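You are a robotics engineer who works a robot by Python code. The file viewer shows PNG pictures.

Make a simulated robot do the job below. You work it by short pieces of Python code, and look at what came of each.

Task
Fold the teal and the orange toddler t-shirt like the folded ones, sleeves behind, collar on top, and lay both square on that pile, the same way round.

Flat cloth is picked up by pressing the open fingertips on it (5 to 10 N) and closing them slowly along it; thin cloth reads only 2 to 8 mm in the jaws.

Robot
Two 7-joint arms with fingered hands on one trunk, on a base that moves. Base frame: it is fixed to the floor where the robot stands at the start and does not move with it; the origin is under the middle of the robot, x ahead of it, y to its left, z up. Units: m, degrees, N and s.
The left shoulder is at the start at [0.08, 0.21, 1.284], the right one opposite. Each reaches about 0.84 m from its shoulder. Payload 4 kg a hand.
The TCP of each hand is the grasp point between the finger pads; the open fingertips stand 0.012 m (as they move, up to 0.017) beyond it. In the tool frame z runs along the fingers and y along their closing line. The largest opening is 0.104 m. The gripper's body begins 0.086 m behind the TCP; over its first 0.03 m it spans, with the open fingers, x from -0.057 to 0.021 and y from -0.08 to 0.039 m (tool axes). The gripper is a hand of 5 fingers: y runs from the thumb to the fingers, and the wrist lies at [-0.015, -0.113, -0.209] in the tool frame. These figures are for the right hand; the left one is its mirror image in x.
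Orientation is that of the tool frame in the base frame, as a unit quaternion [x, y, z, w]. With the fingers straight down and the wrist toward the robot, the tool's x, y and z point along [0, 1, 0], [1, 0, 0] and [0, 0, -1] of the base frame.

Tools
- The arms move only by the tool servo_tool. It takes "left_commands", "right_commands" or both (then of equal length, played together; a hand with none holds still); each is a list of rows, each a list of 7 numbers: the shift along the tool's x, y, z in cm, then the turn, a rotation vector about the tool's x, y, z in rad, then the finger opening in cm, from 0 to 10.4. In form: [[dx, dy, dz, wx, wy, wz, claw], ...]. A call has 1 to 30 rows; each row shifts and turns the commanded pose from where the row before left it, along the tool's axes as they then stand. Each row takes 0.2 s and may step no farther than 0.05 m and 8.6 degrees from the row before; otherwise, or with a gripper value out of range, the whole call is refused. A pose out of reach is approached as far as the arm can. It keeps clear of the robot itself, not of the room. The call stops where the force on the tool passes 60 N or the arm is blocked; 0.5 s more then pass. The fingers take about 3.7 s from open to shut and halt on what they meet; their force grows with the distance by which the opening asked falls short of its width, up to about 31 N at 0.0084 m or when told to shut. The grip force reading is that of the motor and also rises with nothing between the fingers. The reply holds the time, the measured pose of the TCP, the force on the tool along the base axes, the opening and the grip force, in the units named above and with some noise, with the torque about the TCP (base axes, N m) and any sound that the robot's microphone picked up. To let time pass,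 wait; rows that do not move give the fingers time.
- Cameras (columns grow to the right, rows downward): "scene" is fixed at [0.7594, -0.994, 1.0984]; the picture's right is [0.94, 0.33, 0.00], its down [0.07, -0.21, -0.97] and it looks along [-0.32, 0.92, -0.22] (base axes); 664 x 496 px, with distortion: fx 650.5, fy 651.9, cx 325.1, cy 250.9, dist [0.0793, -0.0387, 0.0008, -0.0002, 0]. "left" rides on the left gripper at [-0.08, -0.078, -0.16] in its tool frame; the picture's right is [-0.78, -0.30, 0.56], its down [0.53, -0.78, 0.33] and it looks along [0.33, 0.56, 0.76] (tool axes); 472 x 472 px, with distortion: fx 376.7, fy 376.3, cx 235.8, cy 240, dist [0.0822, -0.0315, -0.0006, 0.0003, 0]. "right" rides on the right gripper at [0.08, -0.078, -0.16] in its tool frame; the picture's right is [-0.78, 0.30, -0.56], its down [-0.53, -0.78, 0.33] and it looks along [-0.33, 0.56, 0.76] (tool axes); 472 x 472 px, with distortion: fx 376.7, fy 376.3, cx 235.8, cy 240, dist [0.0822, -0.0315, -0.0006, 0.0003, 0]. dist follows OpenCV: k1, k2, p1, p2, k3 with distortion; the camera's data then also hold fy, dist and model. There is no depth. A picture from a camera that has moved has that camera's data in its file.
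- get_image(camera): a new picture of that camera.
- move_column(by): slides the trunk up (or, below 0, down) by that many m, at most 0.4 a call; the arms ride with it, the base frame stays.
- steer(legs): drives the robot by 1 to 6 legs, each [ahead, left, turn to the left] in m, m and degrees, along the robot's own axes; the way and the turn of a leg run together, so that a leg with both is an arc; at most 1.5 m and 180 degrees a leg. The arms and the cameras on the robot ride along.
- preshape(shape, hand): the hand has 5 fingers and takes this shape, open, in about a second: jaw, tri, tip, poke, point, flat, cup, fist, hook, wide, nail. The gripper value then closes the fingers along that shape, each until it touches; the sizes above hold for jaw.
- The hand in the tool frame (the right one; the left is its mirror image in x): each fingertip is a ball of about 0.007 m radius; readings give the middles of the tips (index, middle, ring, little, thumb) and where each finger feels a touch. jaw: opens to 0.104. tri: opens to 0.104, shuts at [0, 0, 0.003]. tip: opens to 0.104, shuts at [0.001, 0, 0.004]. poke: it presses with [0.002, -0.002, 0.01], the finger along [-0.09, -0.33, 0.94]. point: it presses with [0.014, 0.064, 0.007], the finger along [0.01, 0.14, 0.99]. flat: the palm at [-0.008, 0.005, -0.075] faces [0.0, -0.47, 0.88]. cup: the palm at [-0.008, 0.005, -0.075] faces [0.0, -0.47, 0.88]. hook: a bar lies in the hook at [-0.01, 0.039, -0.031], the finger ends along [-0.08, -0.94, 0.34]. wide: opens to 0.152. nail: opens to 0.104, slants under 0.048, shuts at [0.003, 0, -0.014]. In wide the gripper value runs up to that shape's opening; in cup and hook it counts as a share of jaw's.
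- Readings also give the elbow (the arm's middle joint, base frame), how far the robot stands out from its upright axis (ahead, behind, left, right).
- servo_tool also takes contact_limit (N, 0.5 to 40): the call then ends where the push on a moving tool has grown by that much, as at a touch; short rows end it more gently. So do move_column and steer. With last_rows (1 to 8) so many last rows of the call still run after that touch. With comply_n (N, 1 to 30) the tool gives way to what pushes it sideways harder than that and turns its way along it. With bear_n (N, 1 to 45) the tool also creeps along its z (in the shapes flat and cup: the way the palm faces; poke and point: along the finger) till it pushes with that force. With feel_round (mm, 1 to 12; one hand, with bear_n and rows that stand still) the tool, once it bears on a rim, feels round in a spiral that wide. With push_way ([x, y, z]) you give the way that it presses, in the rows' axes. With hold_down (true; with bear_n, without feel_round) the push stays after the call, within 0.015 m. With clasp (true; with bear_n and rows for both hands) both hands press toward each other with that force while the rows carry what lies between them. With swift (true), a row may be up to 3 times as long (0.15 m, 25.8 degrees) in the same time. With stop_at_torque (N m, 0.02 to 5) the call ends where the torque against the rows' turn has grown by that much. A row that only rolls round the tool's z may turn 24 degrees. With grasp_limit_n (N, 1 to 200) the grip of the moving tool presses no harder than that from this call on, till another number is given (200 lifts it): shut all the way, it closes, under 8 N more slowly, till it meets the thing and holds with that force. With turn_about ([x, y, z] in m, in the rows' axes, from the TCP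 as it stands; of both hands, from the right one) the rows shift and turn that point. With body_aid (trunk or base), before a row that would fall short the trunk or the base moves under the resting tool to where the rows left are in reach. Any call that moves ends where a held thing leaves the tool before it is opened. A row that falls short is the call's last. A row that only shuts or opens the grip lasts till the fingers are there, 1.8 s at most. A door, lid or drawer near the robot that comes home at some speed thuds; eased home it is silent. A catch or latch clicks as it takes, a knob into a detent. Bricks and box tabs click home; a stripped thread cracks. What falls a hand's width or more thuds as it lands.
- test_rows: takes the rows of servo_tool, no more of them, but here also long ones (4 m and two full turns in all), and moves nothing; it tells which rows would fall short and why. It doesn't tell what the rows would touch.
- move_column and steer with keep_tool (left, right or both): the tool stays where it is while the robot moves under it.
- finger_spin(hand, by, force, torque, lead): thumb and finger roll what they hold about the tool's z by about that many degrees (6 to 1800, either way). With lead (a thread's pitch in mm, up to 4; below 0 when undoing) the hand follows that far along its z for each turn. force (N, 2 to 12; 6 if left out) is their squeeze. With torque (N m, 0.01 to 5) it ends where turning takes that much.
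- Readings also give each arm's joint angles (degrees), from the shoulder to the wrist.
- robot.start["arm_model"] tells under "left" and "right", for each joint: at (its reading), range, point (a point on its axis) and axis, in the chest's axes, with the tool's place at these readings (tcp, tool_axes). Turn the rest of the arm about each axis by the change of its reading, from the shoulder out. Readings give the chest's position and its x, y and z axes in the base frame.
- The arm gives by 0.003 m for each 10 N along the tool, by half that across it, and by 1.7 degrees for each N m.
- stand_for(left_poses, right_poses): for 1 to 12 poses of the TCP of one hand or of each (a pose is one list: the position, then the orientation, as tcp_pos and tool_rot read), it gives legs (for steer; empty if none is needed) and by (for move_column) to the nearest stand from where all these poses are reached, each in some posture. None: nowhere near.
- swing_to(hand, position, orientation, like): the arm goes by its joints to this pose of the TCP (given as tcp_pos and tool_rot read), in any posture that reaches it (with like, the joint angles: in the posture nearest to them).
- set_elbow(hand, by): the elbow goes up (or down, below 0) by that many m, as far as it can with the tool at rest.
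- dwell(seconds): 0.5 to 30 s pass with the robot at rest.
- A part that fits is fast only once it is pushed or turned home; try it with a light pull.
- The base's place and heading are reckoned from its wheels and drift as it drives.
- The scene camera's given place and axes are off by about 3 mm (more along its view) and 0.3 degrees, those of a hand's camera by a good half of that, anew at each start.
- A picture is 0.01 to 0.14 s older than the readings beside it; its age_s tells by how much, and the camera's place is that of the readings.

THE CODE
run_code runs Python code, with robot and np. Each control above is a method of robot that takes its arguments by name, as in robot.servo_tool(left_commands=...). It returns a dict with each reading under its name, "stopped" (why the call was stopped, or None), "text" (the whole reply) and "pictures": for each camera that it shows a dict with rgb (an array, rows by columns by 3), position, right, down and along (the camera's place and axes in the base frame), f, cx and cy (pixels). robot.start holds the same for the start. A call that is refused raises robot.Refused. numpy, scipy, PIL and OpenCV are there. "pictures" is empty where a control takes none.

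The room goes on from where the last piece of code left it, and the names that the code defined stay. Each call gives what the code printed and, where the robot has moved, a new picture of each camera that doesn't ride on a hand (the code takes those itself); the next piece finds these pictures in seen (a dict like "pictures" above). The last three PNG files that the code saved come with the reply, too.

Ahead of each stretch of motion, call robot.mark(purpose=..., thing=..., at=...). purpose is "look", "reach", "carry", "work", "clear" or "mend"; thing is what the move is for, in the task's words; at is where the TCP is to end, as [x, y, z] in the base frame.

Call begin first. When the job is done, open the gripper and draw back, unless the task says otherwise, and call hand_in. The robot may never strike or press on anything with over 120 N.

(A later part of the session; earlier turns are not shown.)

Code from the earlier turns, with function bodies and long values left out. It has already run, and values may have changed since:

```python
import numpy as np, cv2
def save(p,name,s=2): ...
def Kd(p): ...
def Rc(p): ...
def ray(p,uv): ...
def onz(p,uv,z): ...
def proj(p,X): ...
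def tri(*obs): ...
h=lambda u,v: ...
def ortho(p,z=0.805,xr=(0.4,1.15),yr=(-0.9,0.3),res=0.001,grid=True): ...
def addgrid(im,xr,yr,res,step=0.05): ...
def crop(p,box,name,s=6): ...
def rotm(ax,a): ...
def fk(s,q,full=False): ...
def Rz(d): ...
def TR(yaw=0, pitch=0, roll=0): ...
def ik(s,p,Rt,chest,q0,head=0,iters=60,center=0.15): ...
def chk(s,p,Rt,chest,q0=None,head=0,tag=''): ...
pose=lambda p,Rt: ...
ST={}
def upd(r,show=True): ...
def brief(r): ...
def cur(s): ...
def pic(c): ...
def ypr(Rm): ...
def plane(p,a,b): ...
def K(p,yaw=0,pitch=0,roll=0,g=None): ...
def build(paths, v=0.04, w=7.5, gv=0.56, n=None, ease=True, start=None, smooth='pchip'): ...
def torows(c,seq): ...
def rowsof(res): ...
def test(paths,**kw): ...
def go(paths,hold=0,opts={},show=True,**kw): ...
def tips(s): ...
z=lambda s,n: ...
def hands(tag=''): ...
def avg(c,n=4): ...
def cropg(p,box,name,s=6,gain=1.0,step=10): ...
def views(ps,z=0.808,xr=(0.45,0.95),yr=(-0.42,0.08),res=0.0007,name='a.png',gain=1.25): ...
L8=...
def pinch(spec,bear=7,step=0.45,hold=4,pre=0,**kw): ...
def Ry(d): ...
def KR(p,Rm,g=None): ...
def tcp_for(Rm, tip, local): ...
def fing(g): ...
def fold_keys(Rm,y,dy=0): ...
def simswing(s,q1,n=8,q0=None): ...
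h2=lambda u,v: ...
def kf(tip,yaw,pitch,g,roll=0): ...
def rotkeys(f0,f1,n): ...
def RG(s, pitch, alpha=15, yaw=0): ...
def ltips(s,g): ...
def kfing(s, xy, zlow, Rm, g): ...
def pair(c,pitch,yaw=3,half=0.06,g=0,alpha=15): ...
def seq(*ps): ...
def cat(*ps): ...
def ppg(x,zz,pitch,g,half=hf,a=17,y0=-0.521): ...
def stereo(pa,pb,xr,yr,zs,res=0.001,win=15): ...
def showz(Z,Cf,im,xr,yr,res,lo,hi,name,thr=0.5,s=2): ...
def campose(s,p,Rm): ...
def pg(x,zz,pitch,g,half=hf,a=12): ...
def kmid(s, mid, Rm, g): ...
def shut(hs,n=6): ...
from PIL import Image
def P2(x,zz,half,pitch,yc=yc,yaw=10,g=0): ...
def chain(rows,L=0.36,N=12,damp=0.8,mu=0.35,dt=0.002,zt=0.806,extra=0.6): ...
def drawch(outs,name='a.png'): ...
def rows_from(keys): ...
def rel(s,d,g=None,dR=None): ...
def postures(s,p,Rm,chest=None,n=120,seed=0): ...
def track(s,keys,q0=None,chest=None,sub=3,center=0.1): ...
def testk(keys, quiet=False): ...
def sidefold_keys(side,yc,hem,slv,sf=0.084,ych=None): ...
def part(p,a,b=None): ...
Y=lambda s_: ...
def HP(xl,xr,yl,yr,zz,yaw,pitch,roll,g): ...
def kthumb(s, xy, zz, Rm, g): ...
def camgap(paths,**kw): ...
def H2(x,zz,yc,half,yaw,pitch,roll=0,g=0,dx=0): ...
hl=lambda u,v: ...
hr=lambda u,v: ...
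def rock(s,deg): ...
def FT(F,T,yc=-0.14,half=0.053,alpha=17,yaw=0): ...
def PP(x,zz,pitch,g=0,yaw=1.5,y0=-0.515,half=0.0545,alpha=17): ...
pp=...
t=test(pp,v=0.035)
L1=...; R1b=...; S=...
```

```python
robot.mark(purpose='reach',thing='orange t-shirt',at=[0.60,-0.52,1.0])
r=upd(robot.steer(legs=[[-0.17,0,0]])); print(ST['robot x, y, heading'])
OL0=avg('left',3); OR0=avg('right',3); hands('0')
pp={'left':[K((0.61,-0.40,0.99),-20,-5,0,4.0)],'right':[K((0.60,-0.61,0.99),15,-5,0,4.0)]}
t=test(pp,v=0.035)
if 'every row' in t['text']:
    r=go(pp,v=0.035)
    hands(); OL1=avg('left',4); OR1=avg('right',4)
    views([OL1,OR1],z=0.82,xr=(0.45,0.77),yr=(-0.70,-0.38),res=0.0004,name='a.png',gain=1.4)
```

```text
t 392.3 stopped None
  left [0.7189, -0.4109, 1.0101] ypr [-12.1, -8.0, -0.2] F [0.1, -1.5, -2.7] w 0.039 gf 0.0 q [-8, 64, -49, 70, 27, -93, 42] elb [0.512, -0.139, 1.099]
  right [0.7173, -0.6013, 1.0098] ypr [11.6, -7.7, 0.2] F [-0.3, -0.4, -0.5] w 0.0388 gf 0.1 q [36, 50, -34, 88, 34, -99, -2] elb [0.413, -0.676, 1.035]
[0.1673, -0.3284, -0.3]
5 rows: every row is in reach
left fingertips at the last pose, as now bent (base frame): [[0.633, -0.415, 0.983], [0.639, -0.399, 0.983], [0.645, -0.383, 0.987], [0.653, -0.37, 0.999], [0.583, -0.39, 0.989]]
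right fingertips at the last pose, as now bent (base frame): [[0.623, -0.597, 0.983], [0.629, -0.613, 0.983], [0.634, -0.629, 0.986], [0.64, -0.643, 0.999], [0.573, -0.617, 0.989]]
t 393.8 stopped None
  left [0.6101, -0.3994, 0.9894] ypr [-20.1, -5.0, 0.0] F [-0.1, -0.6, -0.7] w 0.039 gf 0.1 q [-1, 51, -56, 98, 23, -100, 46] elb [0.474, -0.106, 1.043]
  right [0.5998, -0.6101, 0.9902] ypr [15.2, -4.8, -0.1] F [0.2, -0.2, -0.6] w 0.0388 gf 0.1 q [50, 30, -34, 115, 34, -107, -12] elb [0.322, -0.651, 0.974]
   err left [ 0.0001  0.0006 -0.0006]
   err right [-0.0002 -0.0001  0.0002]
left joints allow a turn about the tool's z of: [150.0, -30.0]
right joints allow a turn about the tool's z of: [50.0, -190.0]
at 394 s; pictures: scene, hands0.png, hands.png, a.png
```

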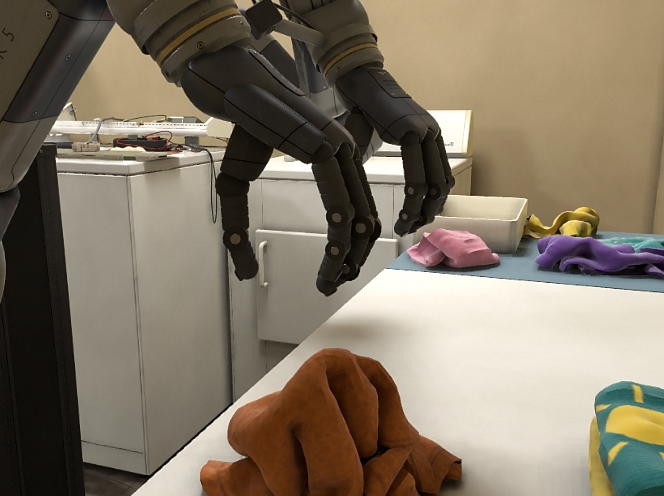

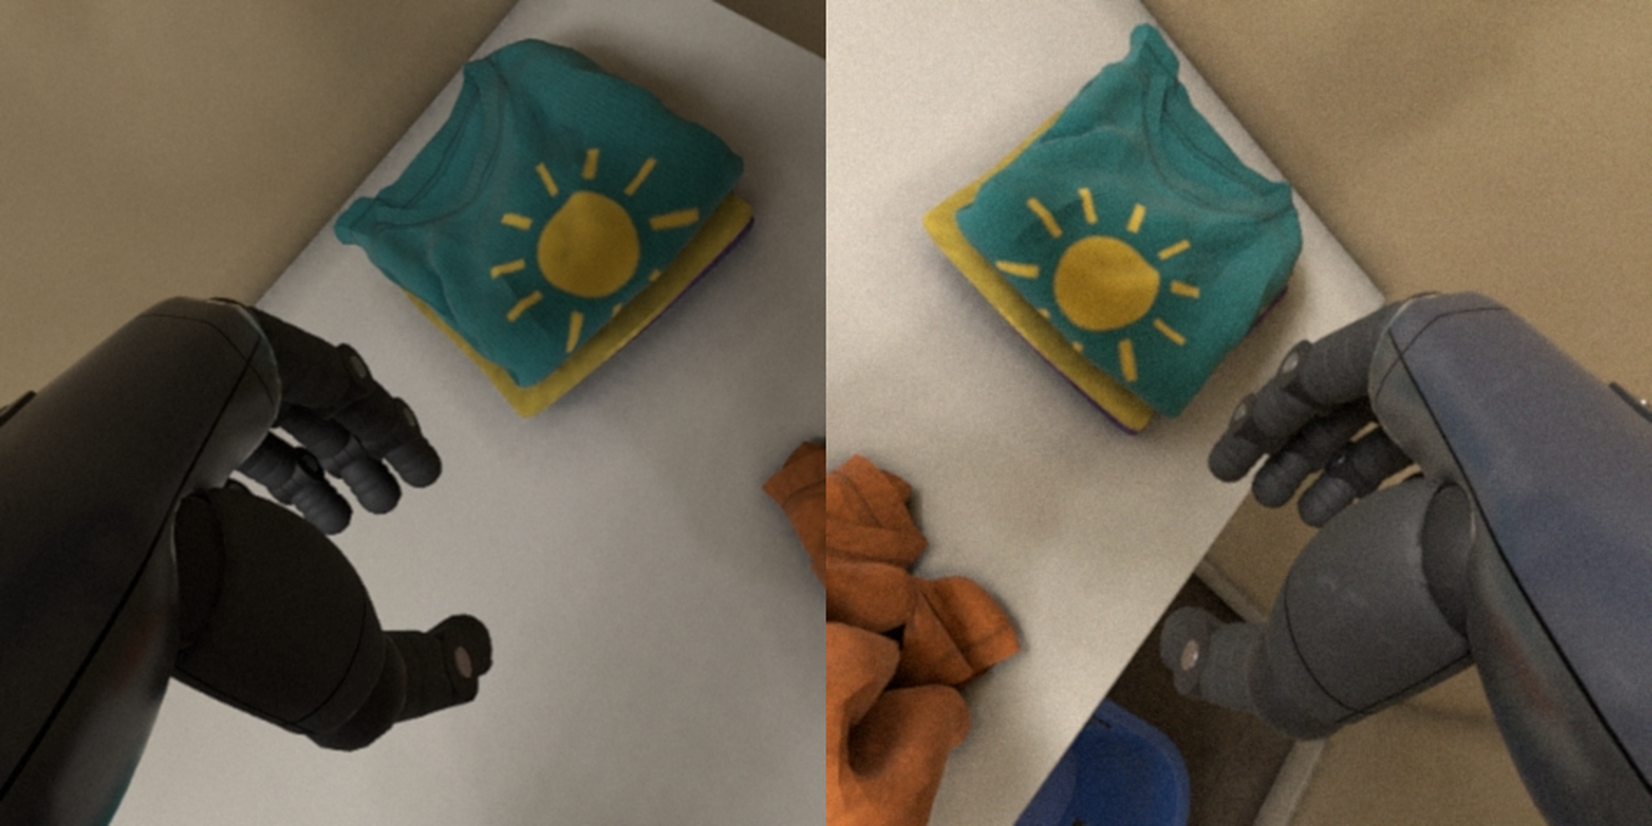

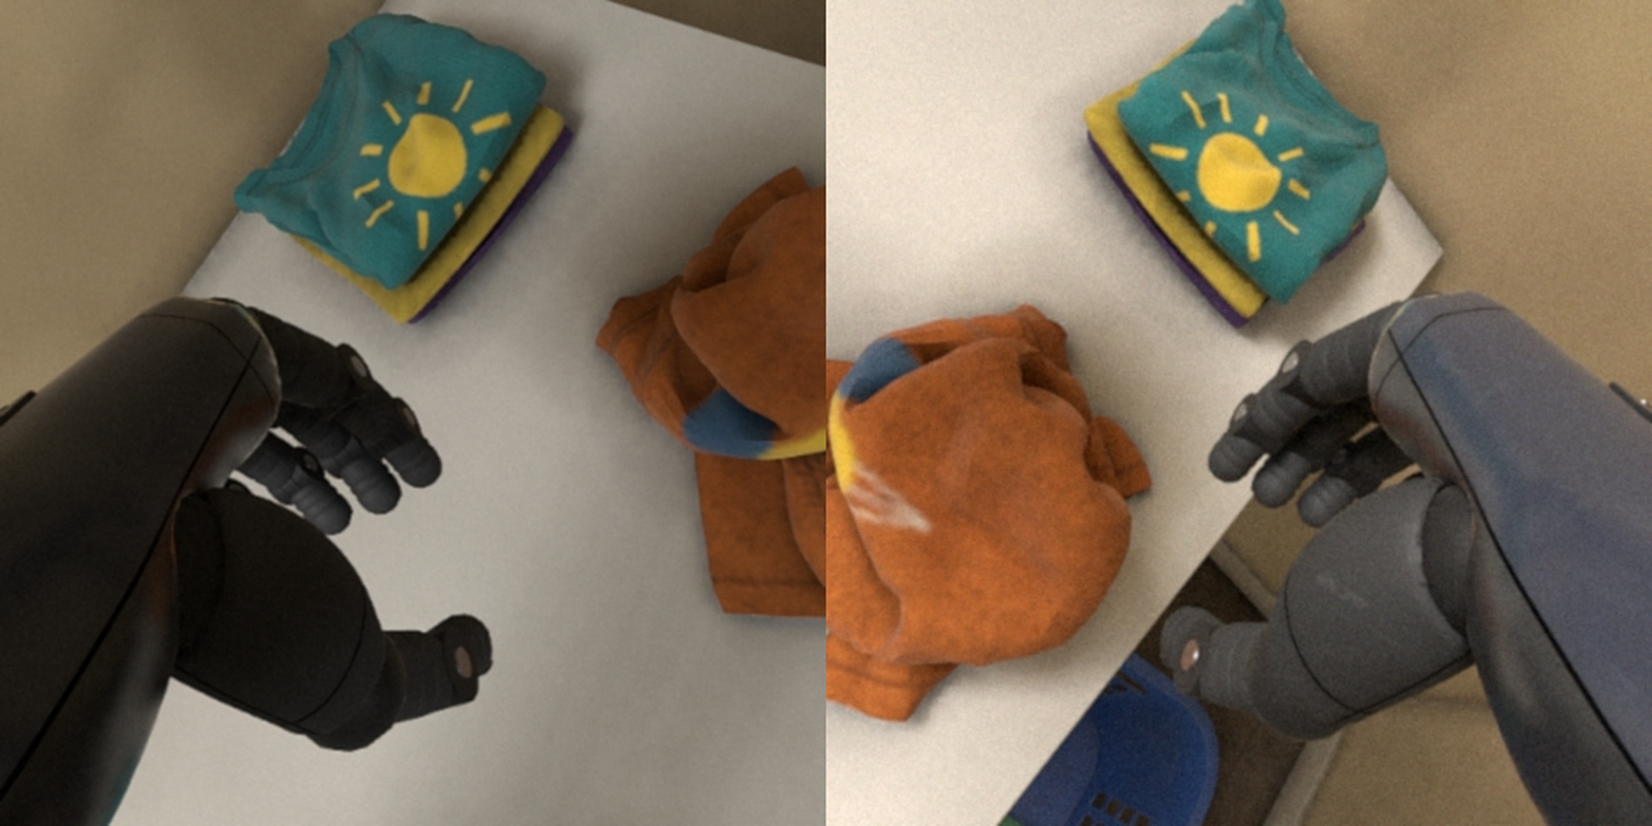

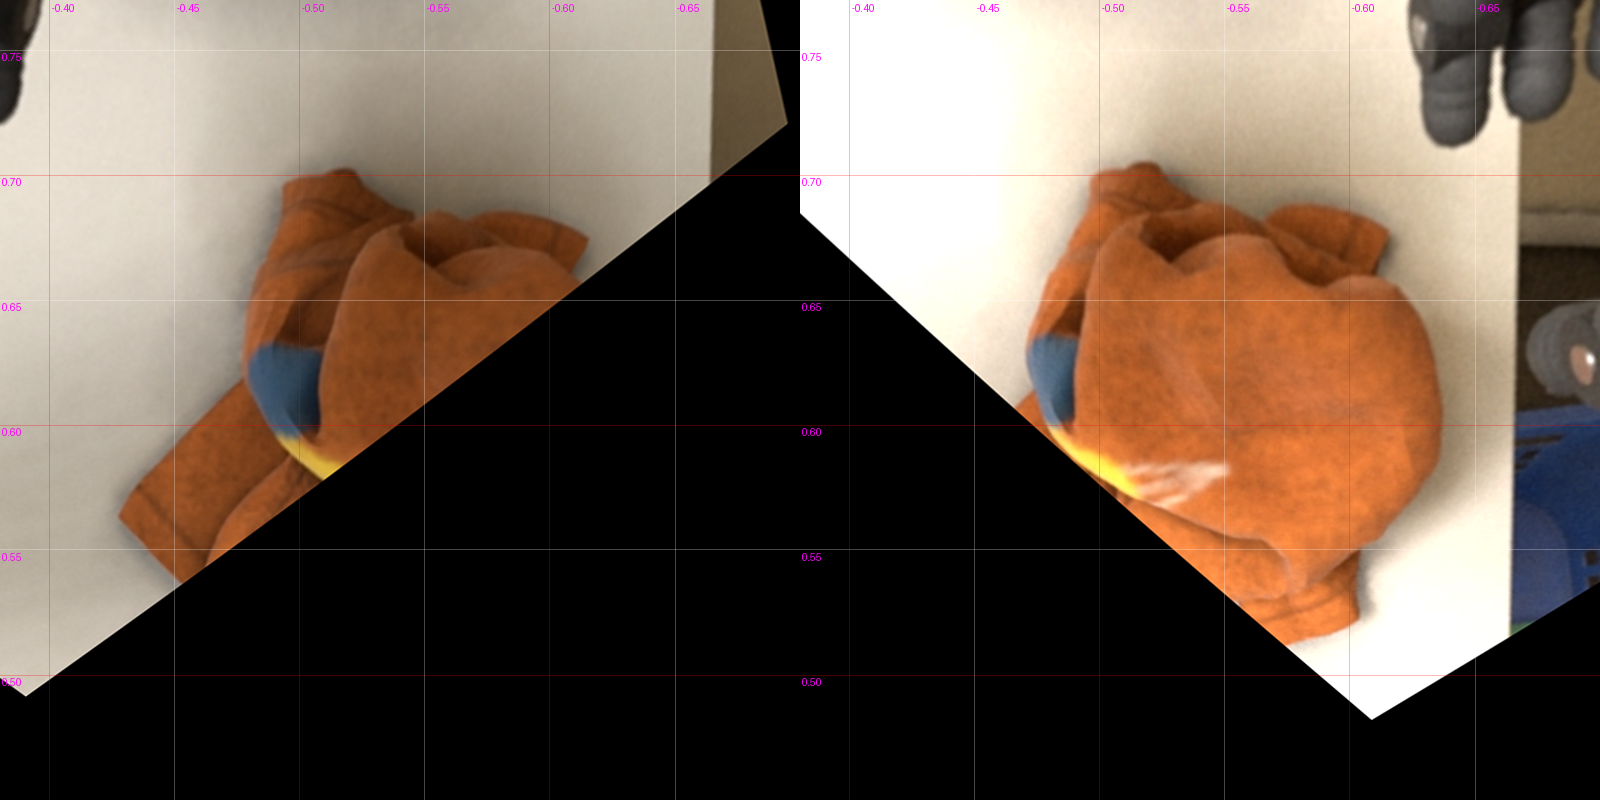

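```python
def enh(p,box,s=7,gam=0.7,name='a.png'):
    a=p['rgb'].astype(float)[box[1]:box[3],box[0]:box[2]]
    a=np.clip(a/np.percentile(a[...,0],97),0,1)**gam*255
    im=Image.fromarray(a.astype(np.uint8)).resize(((box[2]-box[0])*s,(box[3]-box[1])*s),Image.BICUBIC); im.save(name); return im
enh(OR0,(0,250,130,472),6,name='a.png')
enh(L8,(0,0,190,210),6,name='b.png')
S=avg('scene',6); enh(S,(330,380,480,496),9,gam=0.6,name='c.png');
```

```text
at 394 s; pictures: a.png, b.png, c.png
```

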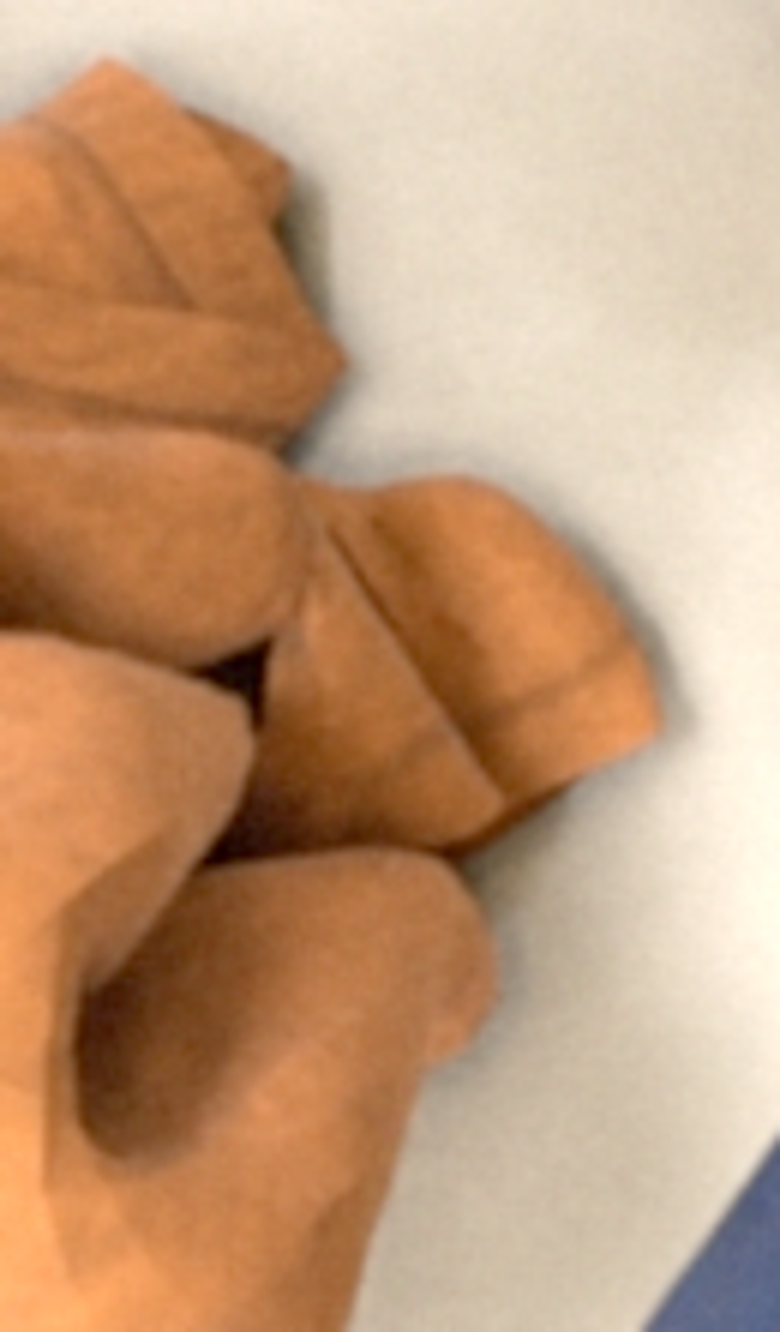

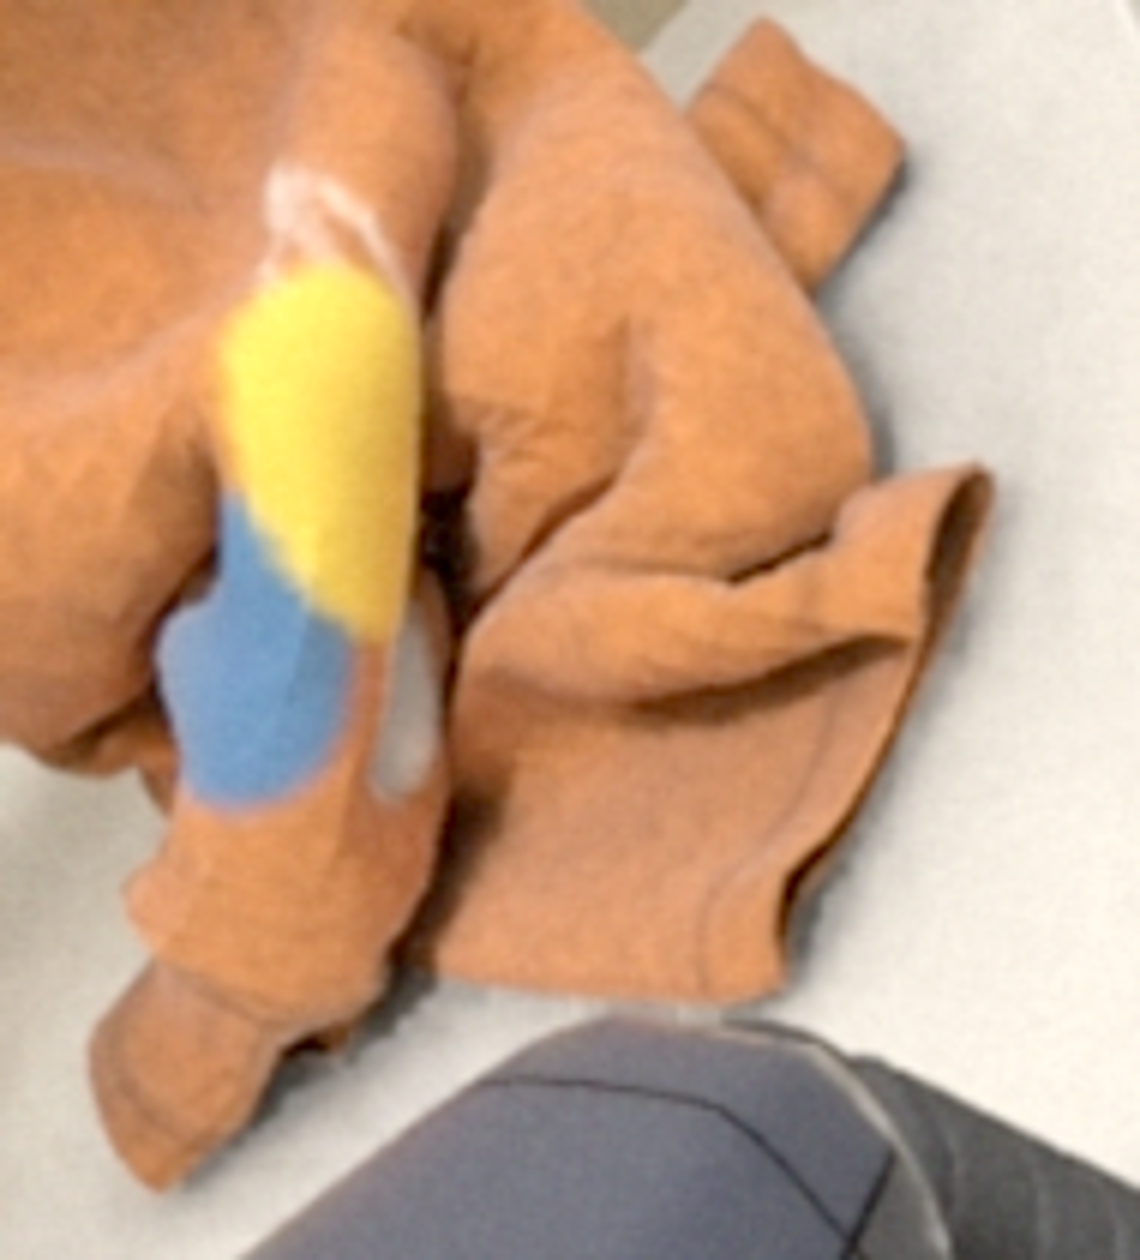

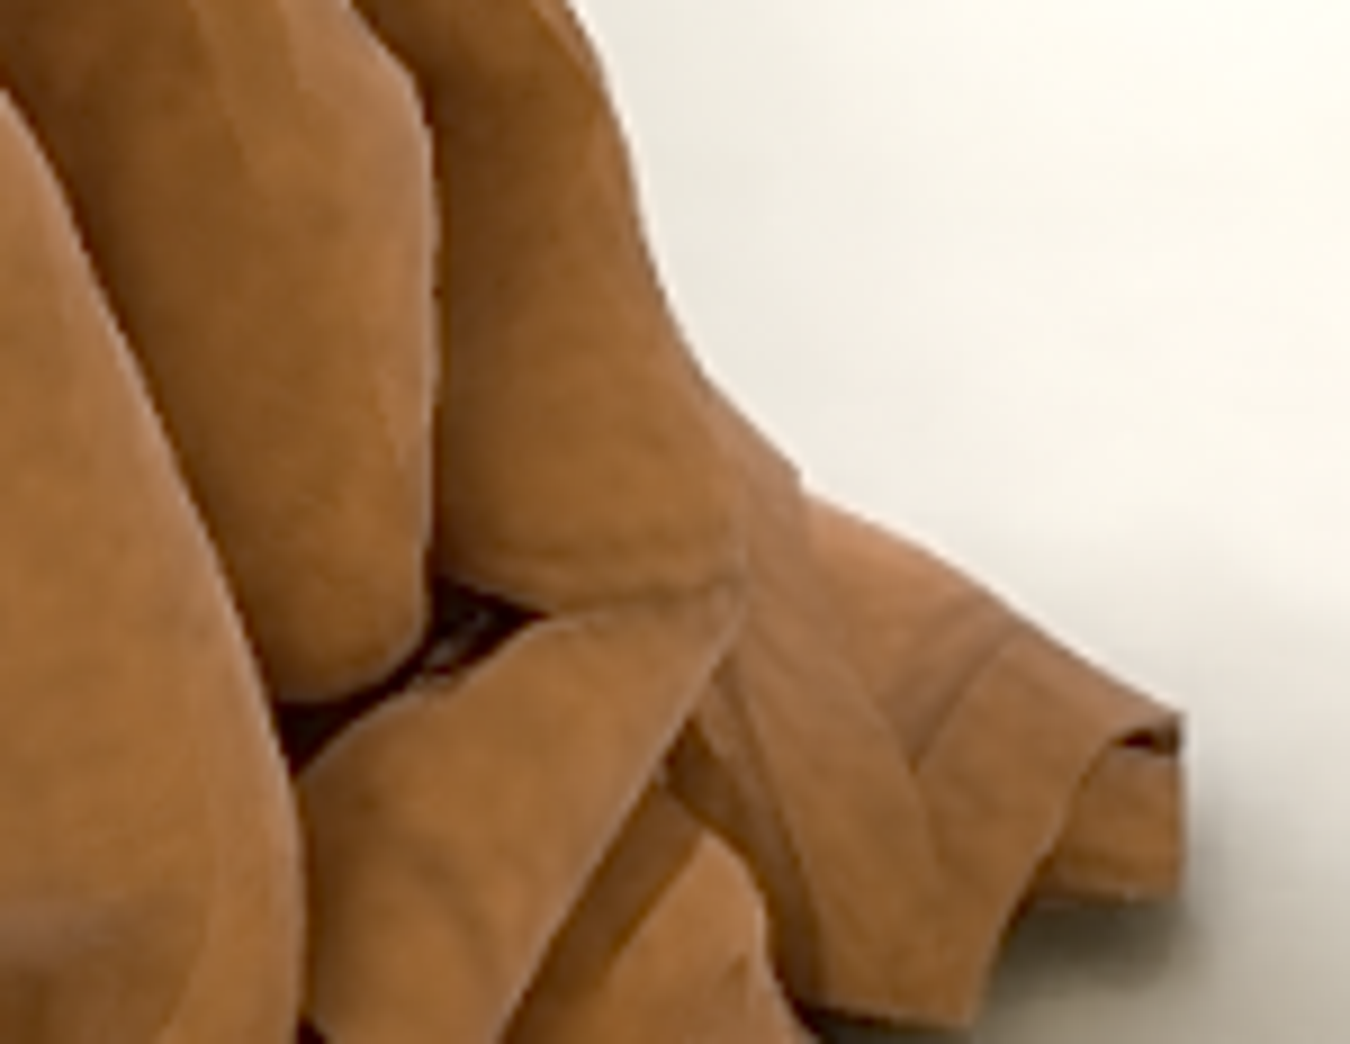

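```python
print('L cuff corner',onz(OL1,hl(722,611),0.806).round(3),onz(OL1,hl(697,460),0.806).round(3))
print('R cuff corner',tri((OR0,hr(1018,650)),(OR1,hr(1150,487)),(OL1,hl(797,168))))
print('R top line',onz(OR0,hr(960,577),0.815).round(3),onz(OR0,hr(995,600),0.815).round(3),onz(OR0,hr(972,672),0.815).round(3))
print('collar tip',tri((OR0,hr(927,544)),(S,(438,493))))
RLp=TR(32,0,0); RRp=TR(-12,0,0)
pa={'left':[K((0.60,-0.43,0.92),15,0,0,3.6),kthumb('left',(0.578,-0.466),0.85,RLp,3.6),kthumb('left',(0.578,-0.466),0.814,RLp,3.6)],
    'right':[K((0.66,-0.62,0.98),2,-3,0,3.6),K((0.70,-0.62,0.96),-8,0,0,3.6),K((0.705,-0.615,0.95),-12,0,0,3.6)]}
t=test(pa,v=0.03); camgap(pa,v=0.03); track('left',pa['left']);
```

```text
L cuff corner [ 0.566 -0.426  0.806] [ 0.619 -0.475  0.806]
R cuff corner (array([ 0.68023329, -0.61902998,  0.80840856]), [0.0015, 0.0013, 0.0027])
R top line [ 0.691 -0.571  0.815] [ 0.692 -0.591  0.815] [ 0.661 -0.606  0.815]
collar tip (array([ 0.69388903, -0.54800806,  0.81078592]), [0.0004, 0.0004])
10 rows: every row is in reach
left fingertips at the last pose, as now bent (base frame): [[0.625, -0.444, 0.81], [0.616, -0.43, 0.81], [0.607, -0.416, 0.814], [0.601, -0.402, 0.826], [0.576, -0.469, 0.811]]
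right fingertips at the last pose, as now bent (base frame): [[0.732, -0.615, 0.945], [0.729, -0.631, 0.945], [0.727, -0.648, 0.948], [0.724, -0.663, 0.961], [0.678, -0.609, 0.946]]
camera gap [0.091 0.078 0.067 0.064 0.071 0.085 0.106 0.128 0.149 0.158]
   [ 0.6  -0.43  0.92] [15.0, -0.0, 0.0] [ -18.   46.  -57.   83.    1. -107.   83.] err 0.000 marg 8 elb [ 0.45 -0.17  1.02]
   [ 0.599 -0.453  0.85 ] [32.0, -0.0, 0.0] [ -32.   44.  -49.   63.   -5. -104.  100.] err 0.000 marg 11 elb [ 0.42 -0.21  1.02]
   [ 0.599 -0.453  0.814] [32.0, -0.0, 0.0] [-35.  41. -44.  58.  -9. -98. 101.] err 0.000 marg 17 elb [ 0.41 -0.21  1.01]
at 394 s; pictures: scene
```

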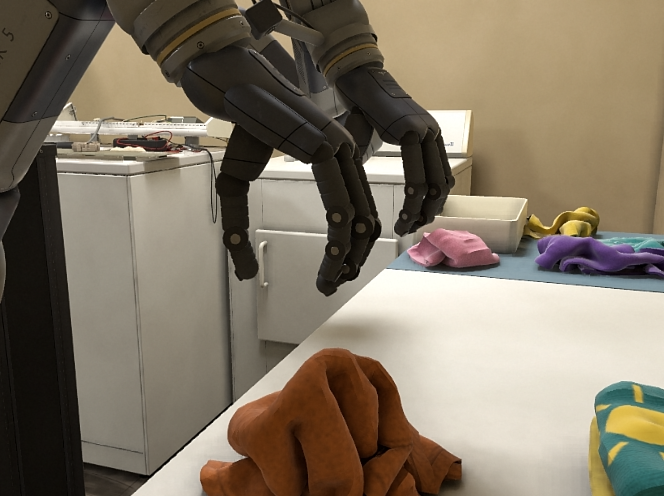

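```python
SPH=[((0.08,-0.078,-0.16),0.022),((0.045,-0.075,-0.155),0.012),((-0.015,-0.113,-0.209),0.052),((-0.015,-0.065,-0.16),0.042),((-0.017,-0.01,-0.11),0.04),((0.004,0.03,-0.06),0.018),((-0.03,0.03,-0.05),0.026),((0.003,-0.035,-0.06),0.02),((-0.005,0,-0.005),0.018)]
def handgap(paths,**kw):
    res=build(paths,**kw); n=len(next(iter(res.values()))[1]); out=[]
    for i in range(n):
        P={}
        for s in('left','right'):
            p,Rm=(res[s][1][i][:2] if s in res else cur(s)[:2]); m=np.array([-1,1,1]) if s=='left' else np.ones(3)
            P[s]=np.array([p+Rm@(np.array(c)*m) for c,_ in SPH])
        rr=np.array([r for _,r in SPH]); out.append((np.linalg.norm(P['left'][:,None]-P['right'][None],axis=2)-rr[:,None]-rr[None]).min())
    print('hand gap',np.round(out,3)); return min(out)
pa={'left':[K((0.603,-0.405,0.95),-5,-2,0,3.8),K((0.60,-0.425,0.90),16,0,0,3.6),kthumb('left',(0.579,-0.465),0.85,RLp,3.6),kthumb('left',(0.579,-0.465),0.8145,RLp,3.6)],
    'right':[K((0.665,-0.63,0.985),8,-3,0,3.6),K((0.705,-0.63,0.965),-4,0,0,3.6),K((0.715,-0.625,0.955),-10,0,0,3.6),K((0.715,-0.62,0.95),-12,0,0,3.6)]}
t=test(pa,v=0.03); g_=handgap(pa,v=0.03)
if 'every row' in t['text'] and g_>0.005:
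    robot.mark(purpose='reach',thing='orange t-shirt sleeve',at=[0.60,-0.452,0.814])
    r=go(pa,v=0.03)
    r=upd(robot.servo_tool(left_commands=z('left',4),bear_n=8)); print(tips('left'))
    hands(); OR2=avg('right',3); OL2=avg('left',3)
```

```text
10 rows: every row is in reach
left fingertips at the last pose, as now bent (base frame): [[0.626, -0.443, 0.811], [0.617, -0.429, 0.811], [0.608, -0.415, 0.815], [0.602, -0.401, 0.827], [0.577, -0.468, 0.812]]
right fingertips at the last pose, as now bent (base frame): [[0.742, -0.62, 0.945], [0.739, -0.636, 0.945], [0.736, -0.653, 0.948], [0.734, -0.668, 0.961], [0.688, -0.614, 0.946]]
hand gap [0.053 0.058 0.064 0.063 0.064 0.066 0.074 0.077 0.077 0.079]
t 396.3 stopped None
  left [0.6007, -0.4533, 0.8145] ypr [32.0, -0.1, -0.2] F [-0.3, -1.5, -0.7] w 0.036 gf 0.1 q [-31, 44, -54, 59, -2, -99, 105] elb [0.426, -0.206, 1.016]
  right [0.7149, -0.6208, 0.9493] ypr [-12.0, -0.3, 0.1] F [-0.1, -2.5, 0.8] w 0.0348 gf 0.0 q [38, 34, -36, 96, 12, -87, 15] elb [0.358, -0.642, 0.984]
   err left [ 0.0005 -0.0015  0.    ]
   err right [-0.0001 -0.0008 -0.0007]
left joints allow a turn about the tool's z of: [190.0, -50.0]
right joints allow a turn about the tool's z of: [60.0, -150.0]
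t 397.6 stopped None
  left [0.6008, -0.4536, 0.8123] ypr [31.8, -0.3, -0.3] F [0.0, -0.4, 8.0] w 0.037 gf 0.1 q [-31, 44, -54, 58, -2, -98, 104] elb [0.425, -0.206, 1.016]
  right [0.7145, -0.6205, 0.9494] ypr [-12.0, -0.3, 0.1] F [0.2, -2.7, 0.4] w 0.0348 gf 0.0 q [38, 34, -36, 96, 13, -87, 15] elb [0.358, -0.642, 0.984]
[[ 0.6255 -0.446   0.8081]
 [ 0.6161 -0.4314  0.8083]
 [ 0.6083 -0.4164  0.8121]
 [ 0.6018 -0.4026  0.8243]
 [ 0.5777 -0.4666  0.81  ]]
at 398 s; pictures: scene, hands.png
```

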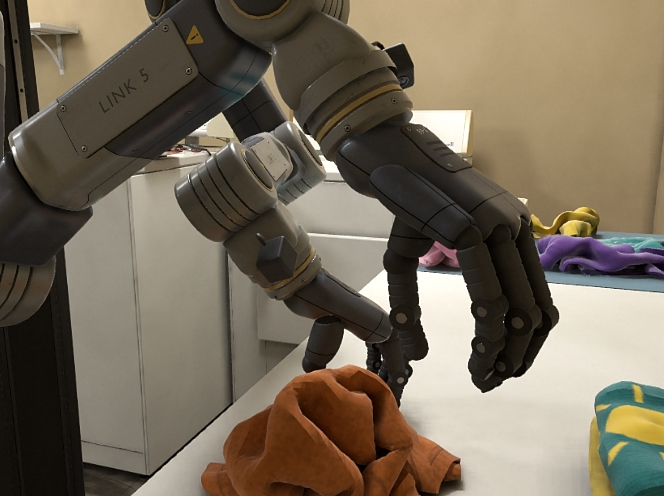

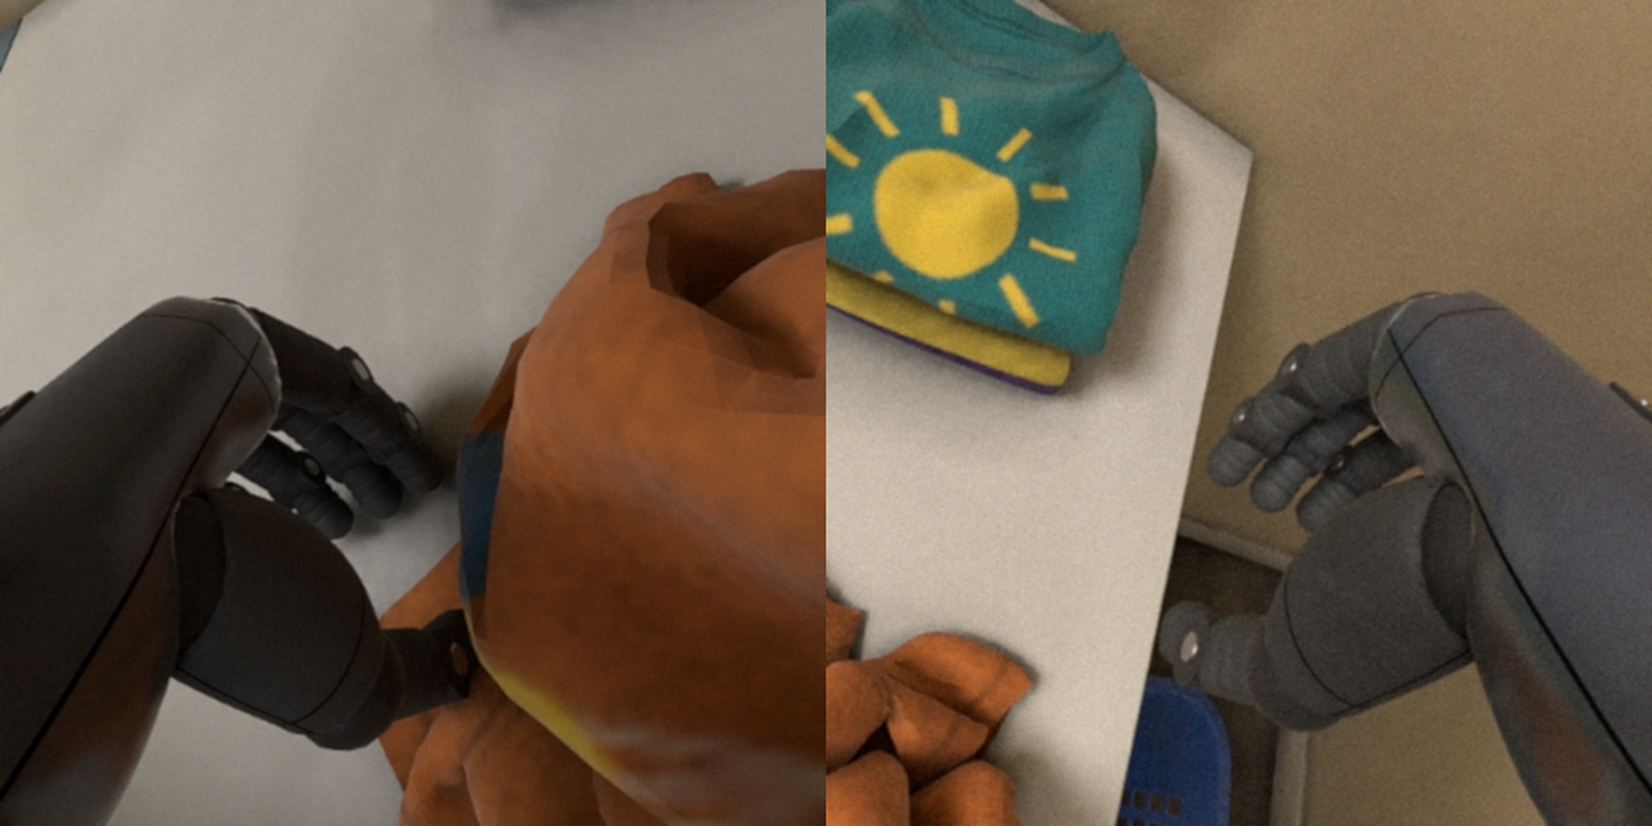

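```python
r=pinch({'left':-1},bear=8,hold=5); hands('1')
pl=cur('left')[0]
pa={'left':[K(pl+[0.003,0.006,0.02],22,0,0,0),K(pl+[0.02,0.025,0.045],-8,2,0,0)]}
if ST['left_gripper_force']>20:
    r=go(pa,v=0.02)
    hands(); OR2=avg('right',3); OL2=avg('left',3)
    views([OL2,OR2],z=0.812,xr=(0.55,0.77),yr=(-0.68,-0.40),res=0.0004,name='a.png',gain=1.4)
```

```text
t 400.6 stopped None
  left [0.5879, -0.462, 0.8118] ypr [32.0, 0.3, -0.3] F [2.1, -0.9, 7.0] w 0.0024 gf 31.3 q [-33, 43, -54, 58, -2, -99, 106] elb [0.421, -0.213, 1.015]
  right [0.7146, -0.6207, 0.9495] ypr [-11.9, -0.3, 0.1] F [-0.4, -1.1, 0.4] w 0.0348 gf 0.0 q [38, 34, -36, 96, 13, -87, 15] elb [0.358, -0.642, 0.984]
['left_touch: [[-0.0098, 0.0106, 0.0124], [0.008, 0.0068, 0.0119], -, -, -]']
t 402.9 stopped None
  left [0.6077, -0.4359, 0.8519] ypr [-7.9, 1.6, -0.1] F [1.2, -2.3, -2.5] w 0.0 gf 31.0 q [-6, 36, -67, 85, -2, -83, 66] elb [0.419, -0.118, 0.995]
  right [0.7148, -0.6207, 0.9495] ypr [-12.0, -0.3, 0.1] F [-0.5, -0.7, -0.2] w 0.0348 gf 0.0 q [38, 34, -36, 96, 13, -87, 15] elb [0.358, -0.642, 0.984]
   err left [-0.0002  0.0011 -0.0049]
left joints allow a turn about the tool's z of: [170.0, -120.0]
at 403 s; pictures: scene, hands1.png, hands.png, a.png
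```

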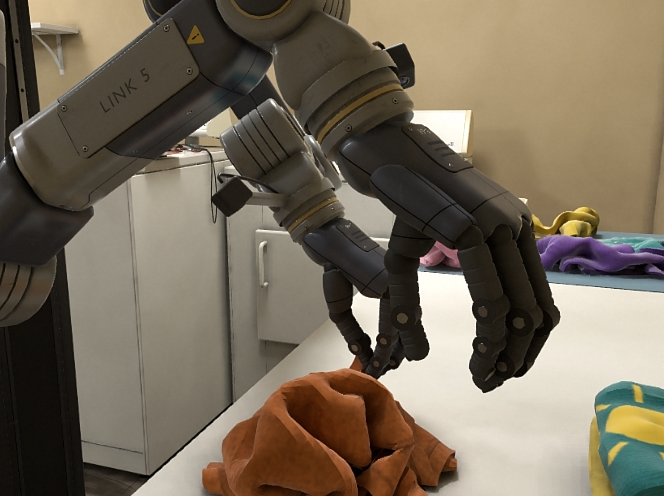

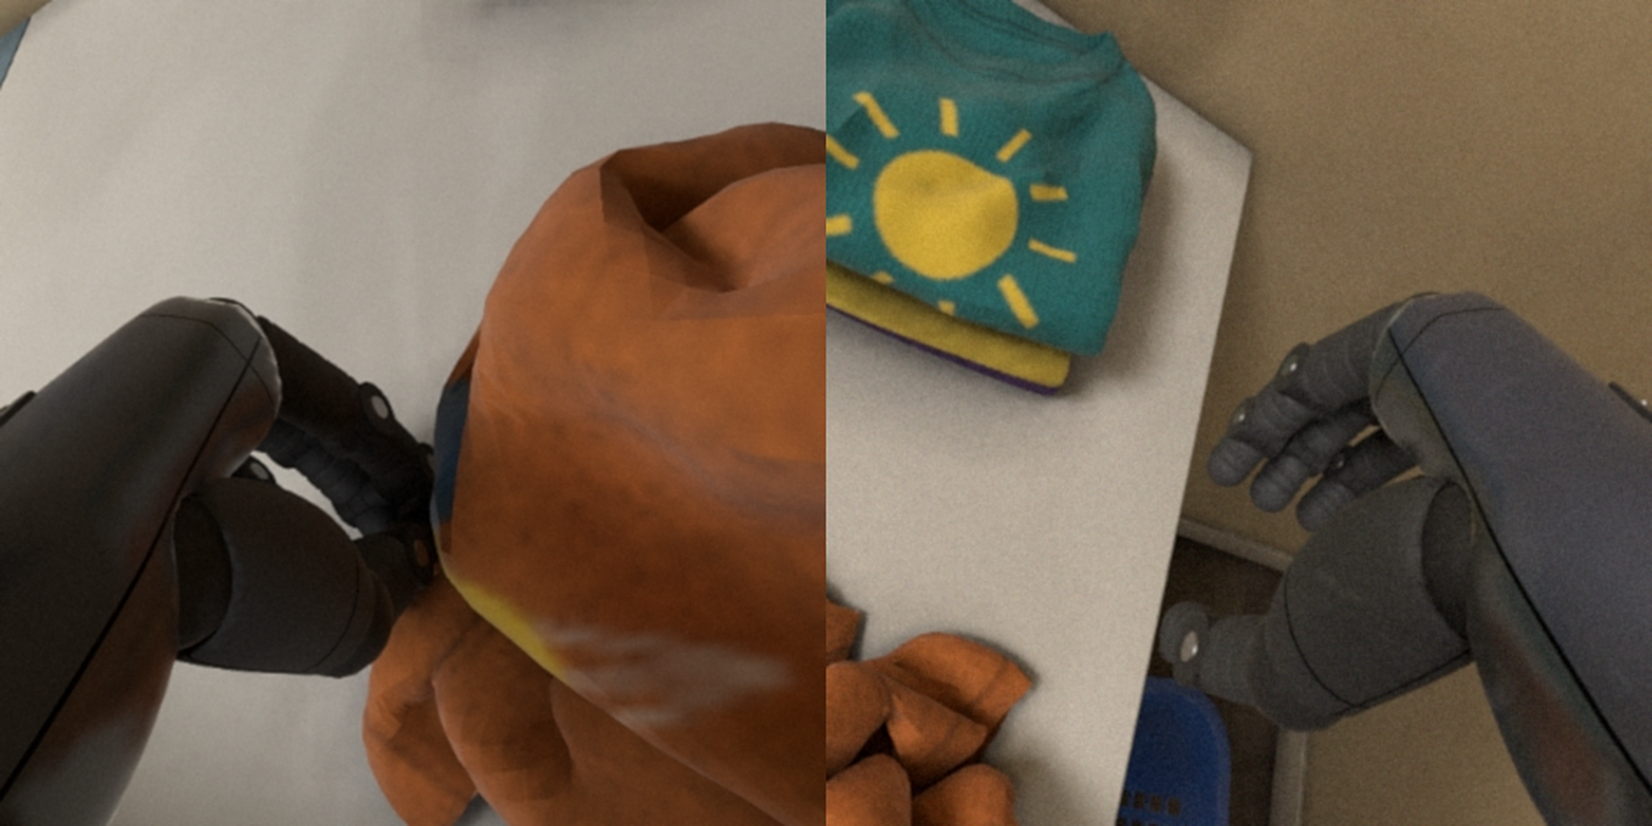

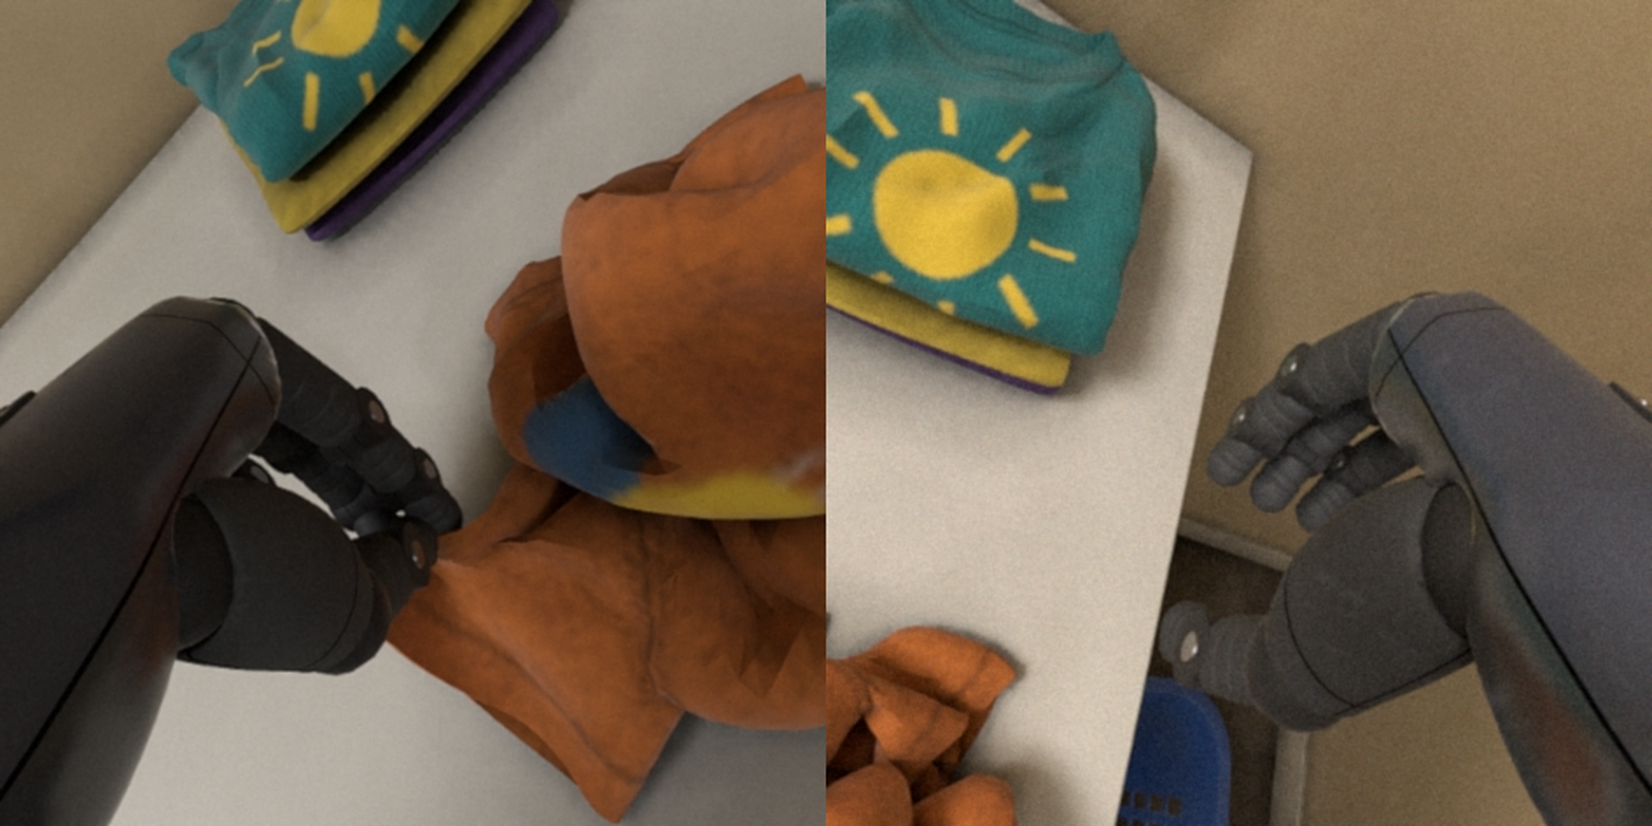

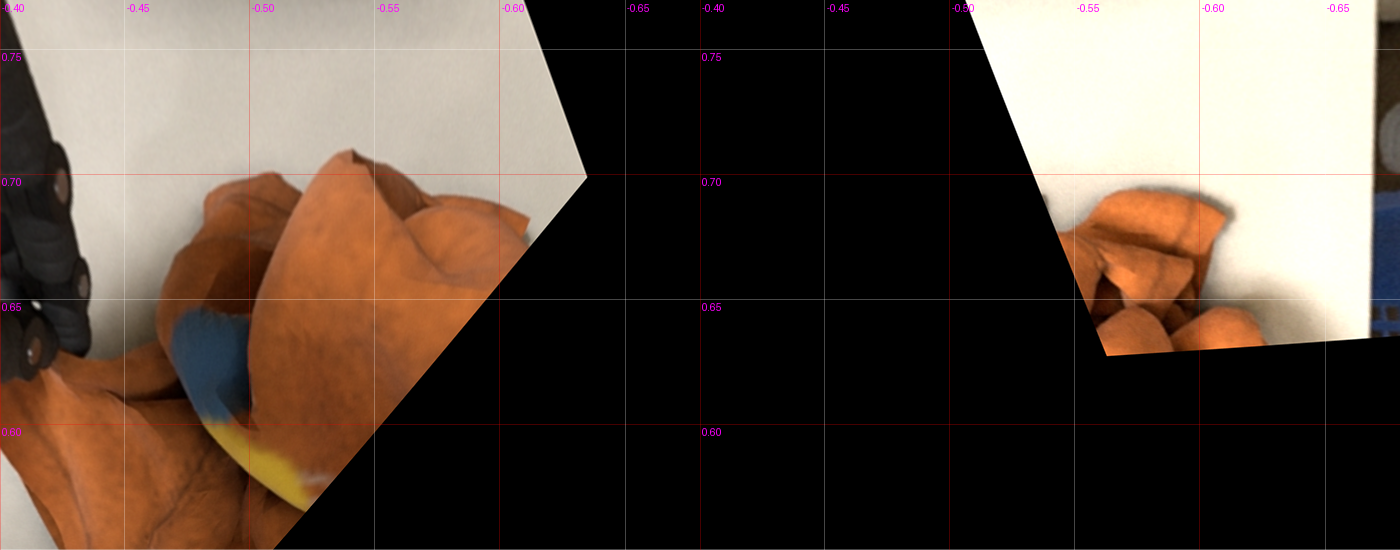

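```python
RRp=TR(-10,0,0)
pa={'right':[kthumb('right',(0.682,-0.590),0.87,RRp,3.4),kthumb('right',(0.675,-0.588),0.835,RRp,3.4),kthumb('right',(0.674,-0.588),0.8145,RRp,3.4)]}
t=test(pa,v=0.03); g_=handgap(pa,v=0.03)
if 'every row' in t['text'] and g_>0.005:
    robot.mark(purpose='reach',thing='orange t-shirt other sleeve',at=[0.697,-0.592,0.814])
    r=go(pa,v=0.03)
    r=upd(robot.servo_tool(right_commands=z('right',4),bear_n=8)); print(tips('right'))
    hands('1')
```

```text
7 rows: every row is in reach
right fingertips at the last pose, as now bent (base frame): [[0.724, -0.59, 0.81], [0.721, -0.607, 0.81], [0.719, -0.624, 0.813], [0.718, -0.639, 0.826], [0.672, -0.587, 0.811]]
hand gap [0.119 0.1   0.077 0.057 0.041 0.032 0.03 ]
t 404.7 stopped None
  left [0.6077, -0.4354, 0.8522] ypr [-7.8, 1.6, -0.1] F [1.4, -2.3, -2.7] w 0.0 gf 31.3 q [-6, 36, -67, 85, -2, -83, 66] elb [0.419, -0.118, 0.995]
  right [0.6984, -0.5916, 0.8144] ypr [-10.4, 0.2, 0.0] F [-0.1, -1.2, 0.1] w 0.0328 gf 0.0 q [39, 16, -39, 88, 3, -64, 12] elb [0.29, -0.591, 0.95]
   err right [ 0.0008  0.0006 -0.0001]
right joints allow a turn about the tool's z of: [150.0, -150.0]
t 406.4 stopped None
  left [0.6072, -0.4348, 0.8524] ypr [-7.8, 1.6, -0.1] F [1.4, -2.5, -2.5] w 0.0 gf 30.8 q [-6, 36, -67, 85, -2, -83, 66] elb [0.419, -0.118, 0.995]
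  right [0.6983, -0.5913, 0.813] ypr [-10.4, 0.1, 0.1] F [0.0, 0.6, 9.8] w 0.0349 gf 0.1 q [39, 16, -39, 87, 3, -64, 12] elb [0.291, -0.592, 0.95]
[[ 0.7224 -0.5898  0.8093]
 [ 0.7202 -0.6057  0.8089]
 [ 0.7182 -0.6225  0.8134]
 [ 0.7176 -0.6388  0.8251]
 [ 0.6745 -0.5864  0.8106]]
at 406 s; pictures: scene, hands1.png
```

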